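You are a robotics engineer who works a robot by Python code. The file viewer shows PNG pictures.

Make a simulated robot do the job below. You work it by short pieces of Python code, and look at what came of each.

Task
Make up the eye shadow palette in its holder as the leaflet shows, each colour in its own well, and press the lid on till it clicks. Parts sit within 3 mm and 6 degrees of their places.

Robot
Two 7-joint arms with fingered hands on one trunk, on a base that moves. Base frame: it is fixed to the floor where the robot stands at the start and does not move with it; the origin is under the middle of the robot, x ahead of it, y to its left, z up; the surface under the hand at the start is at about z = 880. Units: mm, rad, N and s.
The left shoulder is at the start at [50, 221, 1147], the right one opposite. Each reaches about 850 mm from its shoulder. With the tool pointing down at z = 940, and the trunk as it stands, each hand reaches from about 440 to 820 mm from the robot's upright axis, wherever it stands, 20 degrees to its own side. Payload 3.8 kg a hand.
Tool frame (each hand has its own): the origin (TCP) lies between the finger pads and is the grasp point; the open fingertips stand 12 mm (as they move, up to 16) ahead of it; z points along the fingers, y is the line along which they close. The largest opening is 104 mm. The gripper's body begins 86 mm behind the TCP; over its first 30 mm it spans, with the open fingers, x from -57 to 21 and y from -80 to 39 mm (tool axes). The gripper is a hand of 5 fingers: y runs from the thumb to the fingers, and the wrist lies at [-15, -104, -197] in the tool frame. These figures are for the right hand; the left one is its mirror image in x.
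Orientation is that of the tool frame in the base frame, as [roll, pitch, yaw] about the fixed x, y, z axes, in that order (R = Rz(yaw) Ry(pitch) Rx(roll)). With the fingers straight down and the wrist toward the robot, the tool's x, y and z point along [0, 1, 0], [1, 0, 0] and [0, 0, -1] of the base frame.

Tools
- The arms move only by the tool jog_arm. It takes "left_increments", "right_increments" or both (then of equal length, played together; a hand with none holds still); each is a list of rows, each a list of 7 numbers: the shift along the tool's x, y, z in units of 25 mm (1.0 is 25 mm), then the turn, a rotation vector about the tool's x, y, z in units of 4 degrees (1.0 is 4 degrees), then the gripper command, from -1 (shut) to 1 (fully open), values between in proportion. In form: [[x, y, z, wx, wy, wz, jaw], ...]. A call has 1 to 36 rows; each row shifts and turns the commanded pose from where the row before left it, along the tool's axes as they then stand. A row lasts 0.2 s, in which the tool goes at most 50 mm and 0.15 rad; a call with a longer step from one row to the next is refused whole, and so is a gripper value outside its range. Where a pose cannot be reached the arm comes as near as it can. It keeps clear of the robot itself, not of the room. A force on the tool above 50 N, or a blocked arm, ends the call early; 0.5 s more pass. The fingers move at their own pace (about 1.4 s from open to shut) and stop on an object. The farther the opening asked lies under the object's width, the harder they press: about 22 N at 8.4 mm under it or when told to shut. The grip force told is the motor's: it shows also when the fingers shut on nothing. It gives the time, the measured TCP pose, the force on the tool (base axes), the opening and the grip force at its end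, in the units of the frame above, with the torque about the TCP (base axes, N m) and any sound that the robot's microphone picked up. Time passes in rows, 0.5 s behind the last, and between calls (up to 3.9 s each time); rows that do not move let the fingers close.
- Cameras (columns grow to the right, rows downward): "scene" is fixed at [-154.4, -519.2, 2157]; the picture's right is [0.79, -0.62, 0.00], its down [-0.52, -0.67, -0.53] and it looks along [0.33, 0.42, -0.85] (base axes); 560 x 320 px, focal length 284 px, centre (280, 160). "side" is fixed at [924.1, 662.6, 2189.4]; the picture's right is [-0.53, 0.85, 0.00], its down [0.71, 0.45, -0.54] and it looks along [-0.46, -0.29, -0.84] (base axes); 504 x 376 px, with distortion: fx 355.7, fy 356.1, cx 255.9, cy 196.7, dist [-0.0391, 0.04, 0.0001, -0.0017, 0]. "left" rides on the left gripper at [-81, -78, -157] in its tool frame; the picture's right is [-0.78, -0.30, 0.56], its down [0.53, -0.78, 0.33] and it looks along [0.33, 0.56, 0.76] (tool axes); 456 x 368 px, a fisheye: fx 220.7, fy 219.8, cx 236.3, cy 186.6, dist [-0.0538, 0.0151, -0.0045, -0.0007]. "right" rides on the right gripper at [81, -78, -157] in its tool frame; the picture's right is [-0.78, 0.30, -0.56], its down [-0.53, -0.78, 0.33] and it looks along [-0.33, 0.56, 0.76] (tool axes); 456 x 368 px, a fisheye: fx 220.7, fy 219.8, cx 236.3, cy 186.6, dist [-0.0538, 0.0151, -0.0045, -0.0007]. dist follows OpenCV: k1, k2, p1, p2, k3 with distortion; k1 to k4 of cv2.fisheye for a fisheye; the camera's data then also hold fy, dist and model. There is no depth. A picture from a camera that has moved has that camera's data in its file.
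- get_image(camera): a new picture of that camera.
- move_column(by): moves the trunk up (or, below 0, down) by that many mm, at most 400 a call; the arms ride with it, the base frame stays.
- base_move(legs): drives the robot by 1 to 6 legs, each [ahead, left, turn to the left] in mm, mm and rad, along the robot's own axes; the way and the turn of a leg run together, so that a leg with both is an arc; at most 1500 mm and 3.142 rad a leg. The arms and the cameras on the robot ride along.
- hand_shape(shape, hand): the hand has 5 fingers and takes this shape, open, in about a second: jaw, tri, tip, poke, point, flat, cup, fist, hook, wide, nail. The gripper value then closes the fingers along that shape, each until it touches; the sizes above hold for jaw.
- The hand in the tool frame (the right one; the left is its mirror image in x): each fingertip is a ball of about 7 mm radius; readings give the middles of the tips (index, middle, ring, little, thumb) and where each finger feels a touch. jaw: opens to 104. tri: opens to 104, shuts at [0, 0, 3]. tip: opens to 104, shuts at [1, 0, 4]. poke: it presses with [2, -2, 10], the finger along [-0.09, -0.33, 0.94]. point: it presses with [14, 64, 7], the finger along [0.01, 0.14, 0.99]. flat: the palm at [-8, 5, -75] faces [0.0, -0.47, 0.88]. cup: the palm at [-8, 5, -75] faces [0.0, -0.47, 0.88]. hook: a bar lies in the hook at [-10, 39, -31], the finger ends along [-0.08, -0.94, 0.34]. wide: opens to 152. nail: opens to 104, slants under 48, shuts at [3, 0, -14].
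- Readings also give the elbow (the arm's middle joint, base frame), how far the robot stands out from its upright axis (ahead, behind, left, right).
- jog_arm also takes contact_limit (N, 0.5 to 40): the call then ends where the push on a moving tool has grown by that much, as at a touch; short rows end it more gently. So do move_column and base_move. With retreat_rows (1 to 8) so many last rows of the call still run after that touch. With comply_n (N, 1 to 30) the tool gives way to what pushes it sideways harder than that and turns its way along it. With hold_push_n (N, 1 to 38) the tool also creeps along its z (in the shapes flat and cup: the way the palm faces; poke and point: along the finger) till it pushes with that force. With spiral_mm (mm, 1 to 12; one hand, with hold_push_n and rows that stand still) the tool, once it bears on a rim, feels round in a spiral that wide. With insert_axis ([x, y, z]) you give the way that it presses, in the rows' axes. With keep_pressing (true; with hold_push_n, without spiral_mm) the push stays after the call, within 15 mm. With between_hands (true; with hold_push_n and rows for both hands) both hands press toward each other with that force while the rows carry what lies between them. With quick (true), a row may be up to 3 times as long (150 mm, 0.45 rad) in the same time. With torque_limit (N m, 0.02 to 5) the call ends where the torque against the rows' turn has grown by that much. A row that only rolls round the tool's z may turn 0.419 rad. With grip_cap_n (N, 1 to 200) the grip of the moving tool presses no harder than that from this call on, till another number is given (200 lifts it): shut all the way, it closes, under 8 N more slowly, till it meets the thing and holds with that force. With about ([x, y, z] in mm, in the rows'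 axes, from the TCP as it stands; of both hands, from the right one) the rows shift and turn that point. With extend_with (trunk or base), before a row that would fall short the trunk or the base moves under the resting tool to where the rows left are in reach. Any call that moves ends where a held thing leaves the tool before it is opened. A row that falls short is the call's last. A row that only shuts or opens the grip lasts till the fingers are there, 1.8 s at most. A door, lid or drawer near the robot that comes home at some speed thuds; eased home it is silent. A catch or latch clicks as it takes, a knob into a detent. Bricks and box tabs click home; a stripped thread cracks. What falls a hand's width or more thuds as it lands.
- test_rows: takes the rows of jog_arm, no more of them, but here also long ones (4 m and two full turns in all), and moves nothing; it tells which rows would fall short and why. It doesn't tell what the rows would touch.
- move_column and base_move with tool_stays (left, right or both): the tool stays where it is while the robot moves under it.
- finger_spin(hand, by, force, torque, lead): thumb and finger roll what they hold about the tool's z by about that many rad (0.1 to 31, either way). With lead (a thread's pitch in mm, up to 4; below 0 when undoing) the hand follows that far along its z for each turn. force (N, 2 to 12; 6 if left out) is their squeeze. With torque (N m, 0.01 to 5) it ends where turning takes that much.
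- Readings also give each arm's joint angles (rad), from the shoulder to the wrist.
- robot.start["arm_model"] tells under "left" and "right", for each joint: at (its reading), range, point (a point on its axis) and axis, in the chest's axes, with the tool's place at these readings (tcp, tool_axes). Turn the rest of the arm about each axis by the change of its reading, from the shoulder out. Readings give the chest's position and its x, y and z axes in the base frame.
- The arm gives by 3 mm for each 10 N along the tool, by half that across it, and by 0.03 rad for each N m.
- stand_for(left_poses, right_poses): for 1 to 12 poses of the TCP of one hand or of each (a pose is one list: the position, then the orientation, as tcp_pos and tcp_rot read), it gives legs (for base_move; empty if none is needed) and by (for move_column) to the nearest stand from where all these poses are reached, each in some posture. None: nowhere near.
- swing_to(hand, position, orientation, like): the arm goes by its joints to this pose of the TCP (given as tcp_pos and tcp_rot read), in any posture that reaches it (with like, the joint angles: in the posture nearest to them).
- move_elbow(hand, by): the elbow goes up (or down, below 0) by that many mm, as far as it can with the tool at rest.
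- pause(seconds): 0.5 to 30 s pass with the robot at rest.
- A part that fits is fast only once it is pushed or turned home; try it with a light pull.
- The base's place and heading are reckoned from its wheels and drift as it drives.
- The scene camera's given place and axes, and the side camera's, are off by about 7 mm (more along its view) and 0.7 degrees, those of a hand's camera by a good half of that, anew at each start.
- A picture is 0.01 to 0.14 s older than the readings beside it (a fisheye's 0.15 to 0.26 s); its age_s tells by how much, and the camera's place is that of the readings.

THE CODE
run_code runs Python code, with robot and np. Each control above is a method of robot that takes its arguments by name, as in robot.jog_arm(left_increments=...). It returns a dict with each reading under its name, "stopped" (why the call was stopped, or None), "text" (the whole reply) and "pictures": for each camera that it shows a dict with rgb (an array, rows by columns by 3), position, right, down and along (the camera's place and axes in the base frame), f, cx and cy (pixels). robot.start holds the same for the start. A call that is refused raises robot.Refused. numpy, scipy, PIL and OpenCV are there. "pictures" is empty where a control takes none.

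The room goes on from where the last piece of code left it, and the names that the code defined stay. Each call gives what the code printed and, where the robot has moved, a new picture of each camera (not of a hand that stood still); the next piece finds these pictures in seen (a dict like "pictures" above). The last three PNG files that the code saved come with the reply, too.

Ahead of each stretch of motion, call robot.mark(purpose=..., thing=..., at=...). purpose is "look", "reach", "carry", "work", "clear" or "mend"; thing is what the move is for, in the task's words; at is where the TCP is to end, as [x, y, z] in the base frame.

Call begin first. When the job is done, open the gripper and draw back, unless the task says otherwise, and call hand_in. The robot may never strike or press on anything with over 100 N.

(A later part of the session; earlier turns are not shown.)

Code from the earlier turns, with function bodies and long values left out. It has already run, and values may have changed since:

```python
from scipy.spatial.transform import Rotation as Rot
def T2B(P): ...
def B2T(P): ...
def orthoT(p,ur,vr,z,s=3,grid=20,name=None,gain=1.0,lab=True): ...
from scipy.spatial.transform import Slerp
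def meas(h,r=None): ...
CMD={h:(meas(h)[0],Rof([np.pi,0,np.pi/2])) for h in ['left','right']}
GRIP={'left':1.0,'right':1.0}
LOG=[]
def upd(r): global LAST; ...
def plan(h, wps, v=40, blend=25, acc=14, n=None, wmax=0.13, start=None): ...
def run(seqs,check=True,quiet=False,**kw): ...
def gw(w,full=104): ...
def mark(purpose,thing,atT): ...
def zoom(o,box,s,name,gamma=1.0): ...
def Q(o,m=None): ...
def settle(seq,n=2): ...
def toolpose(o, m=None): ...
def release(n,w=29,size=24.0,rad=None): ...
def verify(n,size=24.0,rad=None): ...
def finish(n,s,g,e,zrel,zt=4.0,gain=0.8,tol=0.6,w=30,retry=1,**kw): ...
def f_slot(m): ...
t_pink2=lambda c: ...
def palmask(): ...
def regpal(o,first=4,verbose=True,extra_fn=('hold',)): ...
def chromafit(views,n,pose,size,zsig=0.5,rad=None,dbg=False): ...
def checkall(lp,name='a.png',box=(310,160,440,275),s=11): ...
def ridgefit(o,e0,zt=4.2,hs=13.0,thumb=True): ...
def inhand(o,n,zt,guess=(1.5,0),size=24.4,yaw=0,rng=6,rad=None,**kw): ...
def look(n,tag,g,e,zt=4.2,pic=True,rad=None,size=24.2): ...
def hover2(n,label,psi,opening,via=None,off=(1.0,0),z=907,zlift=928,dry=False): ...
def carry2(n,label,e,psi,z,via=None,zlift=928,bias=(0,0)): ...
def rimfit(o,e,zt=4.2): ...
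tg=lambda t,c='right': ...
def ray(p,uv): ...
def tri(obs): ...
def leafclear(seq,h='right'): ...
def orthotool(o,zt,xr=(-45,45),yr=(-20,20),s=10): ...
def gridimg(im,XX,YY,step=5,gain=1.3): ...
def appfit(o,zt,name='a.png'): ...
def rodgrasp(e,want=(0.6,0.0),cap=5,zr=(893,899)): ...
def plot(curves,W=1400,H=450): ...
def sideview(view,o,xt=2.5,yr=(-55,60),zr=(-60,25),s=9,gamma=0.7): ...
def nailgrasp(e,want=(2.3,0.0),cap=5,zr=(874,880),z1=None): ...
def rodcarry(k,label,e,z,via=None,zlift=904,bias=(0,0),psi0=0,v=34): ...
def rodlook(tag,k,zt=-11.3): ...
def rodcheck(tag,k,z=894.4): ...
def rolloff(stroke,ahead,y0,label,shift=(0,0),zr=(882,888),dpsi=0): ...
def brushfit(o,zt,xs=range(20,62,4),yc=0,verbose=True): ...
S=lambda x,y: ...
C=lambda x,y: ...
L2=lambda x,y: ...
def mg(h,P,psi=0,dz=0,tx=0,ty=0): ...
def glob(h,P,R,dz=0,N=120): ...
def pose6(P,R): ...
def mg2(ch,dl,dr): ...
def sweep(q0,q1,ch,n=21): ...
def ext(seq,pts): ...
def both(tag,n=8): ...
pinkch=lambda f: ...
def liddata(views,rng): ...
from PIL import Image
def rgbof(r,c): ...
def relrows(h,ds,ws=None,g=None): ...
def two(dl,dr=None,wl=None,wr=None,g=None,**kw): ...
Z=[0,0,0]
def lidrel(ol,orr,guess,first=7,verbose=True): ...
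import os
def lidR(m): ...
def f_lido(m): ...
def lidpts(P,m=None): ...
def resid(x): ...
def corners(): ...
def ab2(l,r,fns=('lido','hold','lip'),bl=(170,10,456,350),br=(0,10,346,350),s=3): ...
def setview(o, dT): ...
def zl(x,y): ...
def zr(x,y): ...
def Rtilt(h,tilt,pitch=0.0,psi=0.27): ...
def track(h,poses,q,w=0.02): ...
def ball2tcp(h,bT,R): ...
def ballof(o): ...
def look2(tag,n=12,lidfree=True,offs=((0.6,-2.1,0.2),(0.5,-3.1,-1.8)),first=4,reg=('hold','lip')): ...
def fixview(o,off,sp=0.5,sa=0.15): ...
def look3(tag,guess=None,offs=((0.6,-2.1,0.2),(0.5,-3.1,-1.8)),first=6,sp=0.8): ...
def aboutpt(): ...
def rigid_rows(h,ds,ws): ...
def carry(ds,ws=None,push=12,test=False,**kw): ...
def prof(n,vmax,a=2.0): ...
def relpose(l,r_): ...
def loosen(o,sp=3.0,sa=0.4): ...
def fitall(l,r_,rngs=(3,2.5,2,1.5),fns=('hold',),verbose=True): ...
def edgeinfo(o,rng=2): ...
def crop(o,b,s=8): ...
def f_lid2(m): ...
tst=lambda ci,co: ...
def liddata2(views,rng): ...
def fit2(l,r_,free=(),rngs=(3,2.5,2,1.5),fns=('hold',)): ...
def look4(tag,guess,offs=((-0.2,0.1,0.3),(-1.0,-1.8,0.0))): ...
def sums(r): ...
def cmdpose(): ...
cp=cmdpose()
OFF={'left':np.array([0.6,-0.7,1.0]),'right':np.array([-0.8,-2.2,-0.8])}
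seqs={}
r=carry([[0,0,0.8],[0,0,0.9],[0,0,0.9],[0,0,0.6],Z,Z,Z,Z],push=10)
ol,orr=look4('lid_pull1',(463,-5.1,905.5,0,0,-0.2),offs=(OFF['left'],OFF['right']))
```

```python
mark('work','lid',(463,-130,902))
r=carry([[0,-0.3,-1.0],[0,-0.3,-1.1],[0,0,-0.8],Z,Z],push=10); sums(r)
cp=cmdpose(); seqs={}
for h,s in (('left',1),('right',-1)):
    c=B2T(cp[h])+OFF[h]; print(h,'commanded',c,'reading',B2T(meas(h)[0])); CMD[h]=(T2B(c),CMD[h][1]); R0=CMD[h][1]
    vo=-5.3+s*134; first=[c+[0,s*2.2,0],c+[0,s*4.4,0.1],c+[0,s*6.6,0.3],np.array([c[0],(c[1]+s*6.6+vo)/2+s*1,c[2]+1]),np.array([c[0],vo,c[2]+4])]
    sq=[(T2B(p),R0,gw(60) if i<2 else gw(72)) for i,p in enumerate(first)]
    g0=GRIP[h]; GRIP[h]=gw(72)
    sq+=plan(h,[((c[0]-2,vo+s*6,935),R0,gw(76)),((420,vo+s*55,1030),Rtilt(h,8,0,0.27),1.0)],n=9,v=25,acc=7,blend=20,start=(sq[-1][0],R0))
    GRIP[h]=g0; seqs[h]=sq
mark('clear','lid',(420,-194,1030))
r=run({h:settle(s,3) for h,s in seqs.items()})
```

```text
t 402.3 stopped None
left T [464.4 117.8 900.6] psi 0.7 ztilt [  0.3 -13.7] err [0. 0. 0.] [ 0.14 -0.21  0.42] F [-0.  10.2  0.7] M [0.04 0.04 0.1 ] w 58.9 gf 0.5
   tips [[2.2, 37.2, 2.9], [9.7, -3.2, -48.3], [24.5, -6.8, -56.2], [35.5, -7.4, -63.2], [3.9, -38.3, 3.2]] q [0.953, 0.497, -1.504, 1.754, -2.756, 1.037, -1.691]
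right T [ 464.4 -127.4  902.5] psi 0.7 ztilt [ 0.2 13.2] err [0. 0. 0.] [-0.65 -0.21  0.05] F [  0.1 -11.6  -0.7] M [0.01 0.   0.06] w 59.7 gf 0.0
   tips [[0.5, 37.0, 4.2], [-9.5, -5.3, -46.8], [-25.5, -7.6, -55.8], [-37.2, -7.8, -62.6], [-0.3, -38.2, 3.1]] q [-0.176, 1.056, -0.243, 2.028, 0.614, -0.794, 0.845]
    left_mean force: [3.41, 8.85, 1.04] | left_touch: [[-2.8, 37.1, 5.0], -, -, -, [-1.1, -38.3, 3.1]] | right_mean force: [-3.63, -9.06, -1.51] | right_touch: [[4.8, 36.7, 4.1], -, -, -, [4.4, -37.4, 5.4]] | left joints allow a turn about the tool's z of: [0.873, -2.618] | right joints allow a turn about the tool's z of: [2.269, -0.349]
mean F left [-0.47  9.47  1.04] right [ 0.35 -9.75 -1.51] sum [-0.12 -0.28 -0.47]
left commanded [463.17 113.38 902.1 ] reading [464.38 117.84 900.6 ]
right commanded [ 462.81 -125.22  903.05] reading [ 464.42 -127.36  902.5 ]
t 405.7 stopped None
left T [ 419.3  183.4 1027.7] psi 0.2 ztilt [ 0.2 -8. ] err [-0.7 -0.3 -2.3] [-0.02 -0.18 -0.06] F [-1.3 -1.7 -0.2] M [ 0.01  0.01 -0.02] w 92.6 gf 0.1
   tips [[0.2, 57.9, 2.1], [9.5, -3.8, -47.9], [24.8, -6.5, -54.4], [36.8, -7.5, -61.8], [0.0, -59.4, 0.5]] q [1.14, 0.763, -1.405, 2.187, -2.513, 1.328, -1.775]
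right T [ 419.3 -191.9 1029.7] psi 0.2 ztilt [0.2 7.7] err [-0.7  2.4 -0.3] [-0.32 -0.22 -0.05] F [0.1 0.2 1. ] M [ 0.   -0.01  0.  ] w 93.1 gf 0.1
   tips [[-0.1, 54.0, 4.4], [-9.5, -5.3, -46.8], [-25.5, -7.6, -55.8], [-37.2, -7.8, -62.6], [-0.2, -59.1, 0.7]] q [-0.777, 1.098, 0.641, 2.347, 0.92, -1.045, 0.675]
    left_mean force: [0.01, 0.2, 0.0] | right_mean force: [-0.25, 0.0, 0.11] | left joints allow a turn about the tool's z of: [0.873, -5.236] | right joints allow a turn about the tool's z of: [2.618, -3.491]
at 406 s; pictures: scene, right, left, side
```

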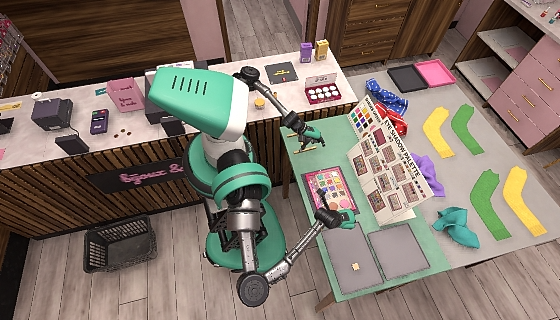

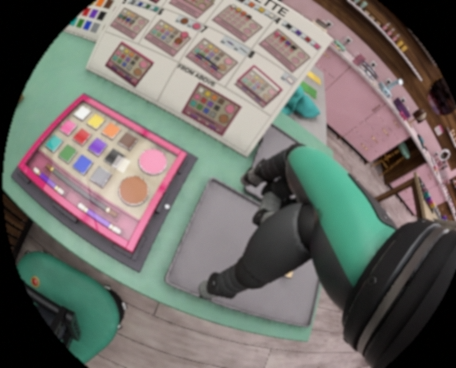

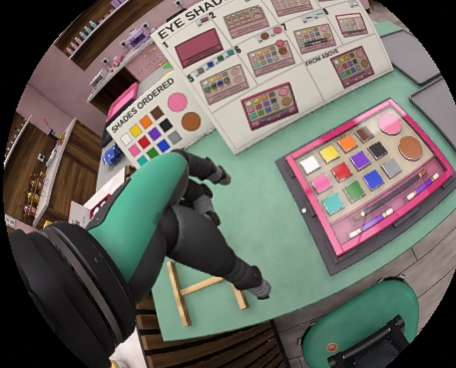

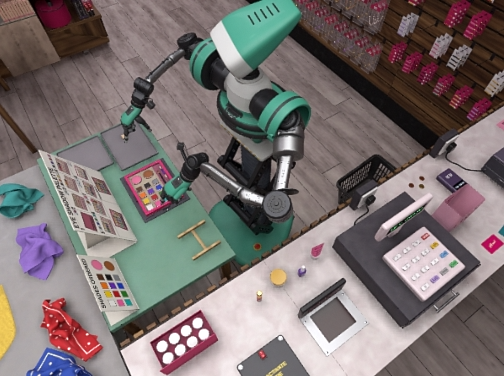

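```python
r=upd(robot.pause(seconds=0.8))
ol,orr=look4('final',(463,-5.2,905.2,0,0,-0.2),offs=((0.6,-0.7,1.0),(-0.8,-2.4,-0.8)))
orthoT(Q(ol),(345,580),(-150,140),898,s=3.2,grid=1000,name='o1.png',lab=False)
orthoT(Q(orr),(345,580),(-150,140),898,s=3.2,grid=1000,name='o2.png',lab=False)
A=np.hstack([np.array(Image.open('o1.png')),np.array(Image.open('o2.png'))]); os.remove('o1.png'); os.remove('o2.png'); Image.fromarray(A).save('final.png')
zoom(ol,(95,50,330,185),5,'zl.png')
print(r['left_gripper_width'],r['right_gripper_width'],[l for e in LOG[-12:] for l in e.get('text','').split('\n') if 'heard' in l])
```

```text
lu=462.95(0.14) lv=-5.07(0.13) lz=904.93(0.53) lyaw=-0.09(0.08) lrx=0.33(0.18) lry=0.37(0.20) v289_0=0.53(0.92) v289_1=-1.74(1.19) v289_2=-1.37(0.64) v289_3=-0.02(0.17) v289_4=0.06(0.17) v289_5=0.15(0.11) v290_0=1.43(0.67) v290_1=1.32(1.19) v290_2=0.09(0.66) v290_3=-0.34(0.17) v290_4=0.06(0.13) v290_5=0.13(0.11)
left final lid2 101 mad 0.08; right final lid2 120 mad 0.09; left final hold 60 mad 0.08; right final hold 65 mad 0.11; 
left lid2 [('F', 19, -0.03), ('L', 30, 0.02), ('R', 23, -0.02), ('N', 29, -0.06)]
right lid2 [('F', 30, -0.04), ('L', 30, 0.06), ('R', 30, 0.05), ('N', 30, 0.01)]
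left hold [('F', 3, 0.19), ('N', 27, 0.02), ('L', 30, 0.0)]
right hold [('F', 2, -0.1), ('N', 30, -0.03), ('L', 3, -0.16), ('R', 30, -0.02)]
left [ 421.13  183.3  1028.64] minus reading [ 1.74 -0.03  1.04] psi 0.02 [ 0.1  -7.96]
right [ 418.68 -194.74 1030.06] minus reading [-0.74 -2.81  0.36] psi -0.08 [-0.02  7.66]
left TCP in lid [-42.91 189.02 122.34]
right TCP in lid [ -44.8  -189.01  125.95]
FL [[551.4, 112.8, 905.0], [551.3, 112.9, 892.8]]
FR [[551.0, -123.2, 903.7], [550.9, -123.1, 891.4]]
NR [[374.5, -122.9, 904.8], [374.4, -122.9, 892.6]]
NL [[374.9, 113.1, 906.2], [374.8, 113.1, 894.0]]
92.6 93.1 ['heard: snap']
at 422 s; pictures: scene, side, final.png, zl.png
```

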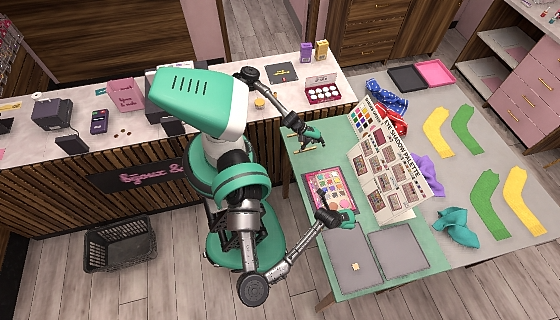

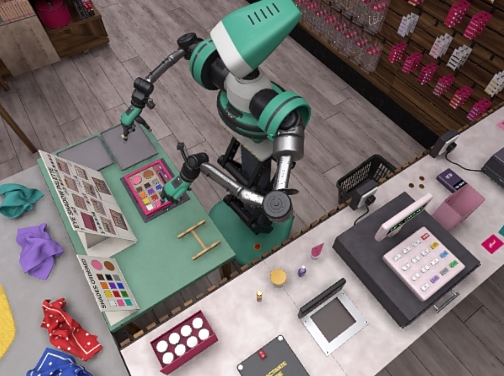

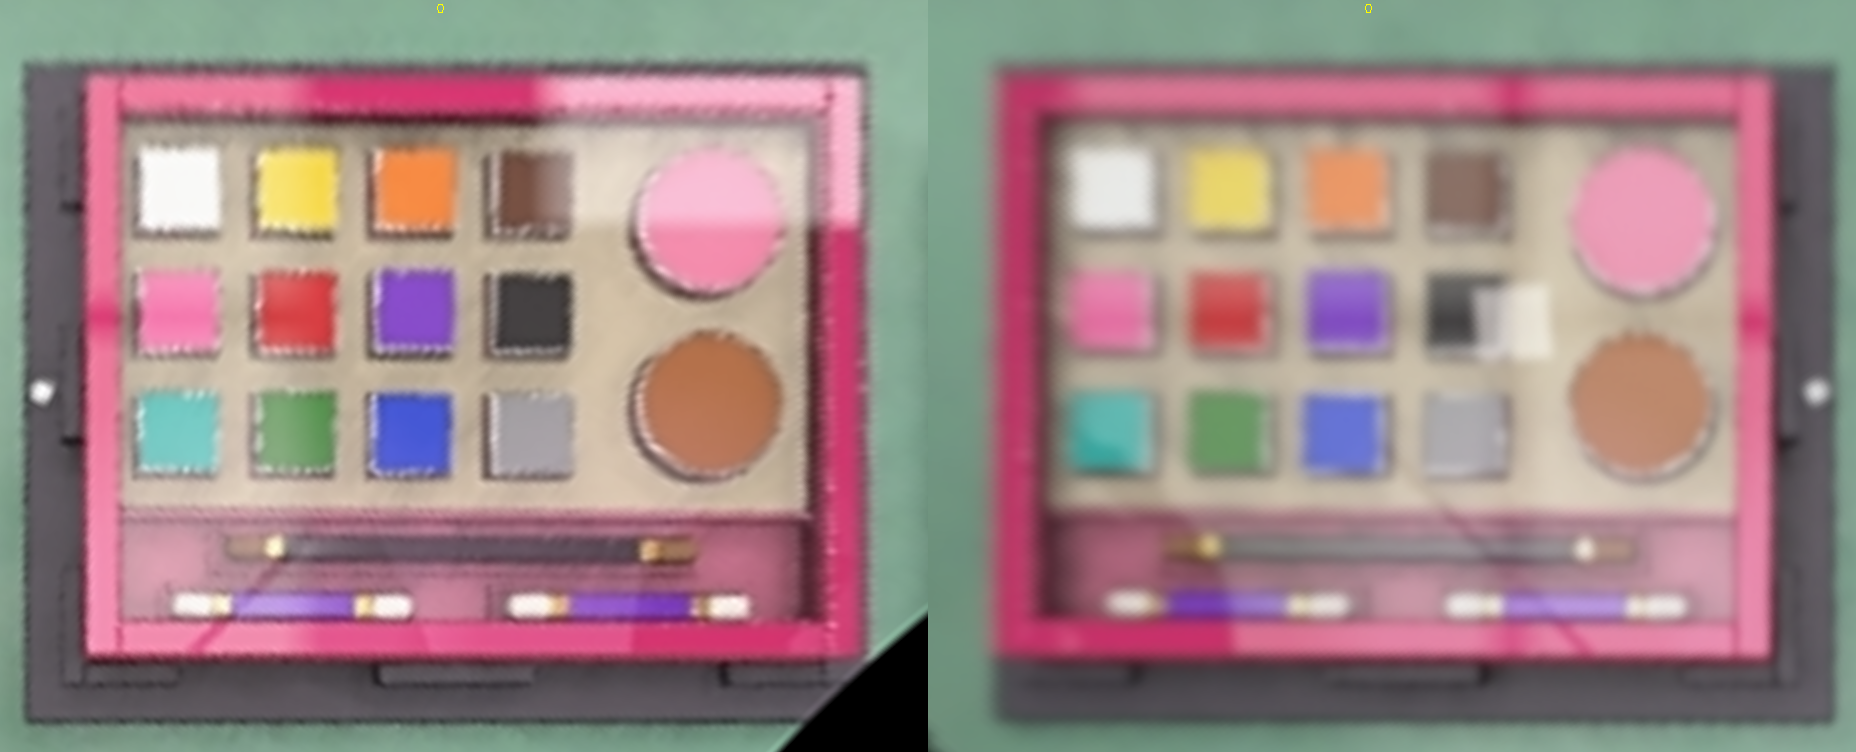

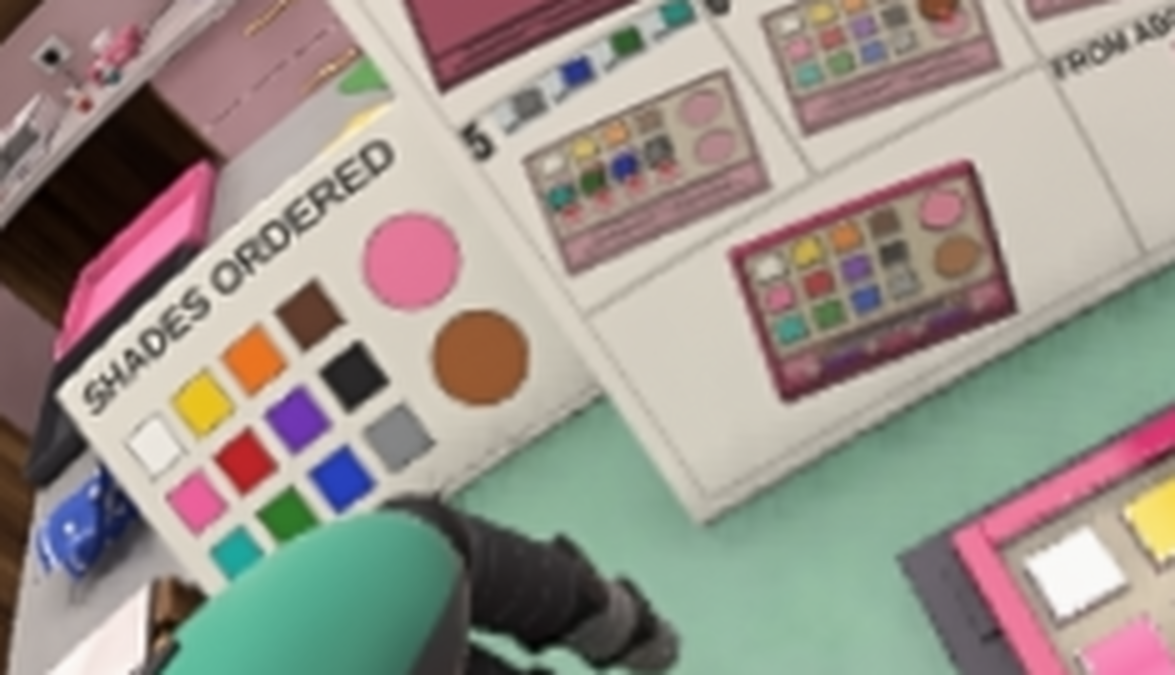

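Request:
hand_in()

```text
Handed in.
```

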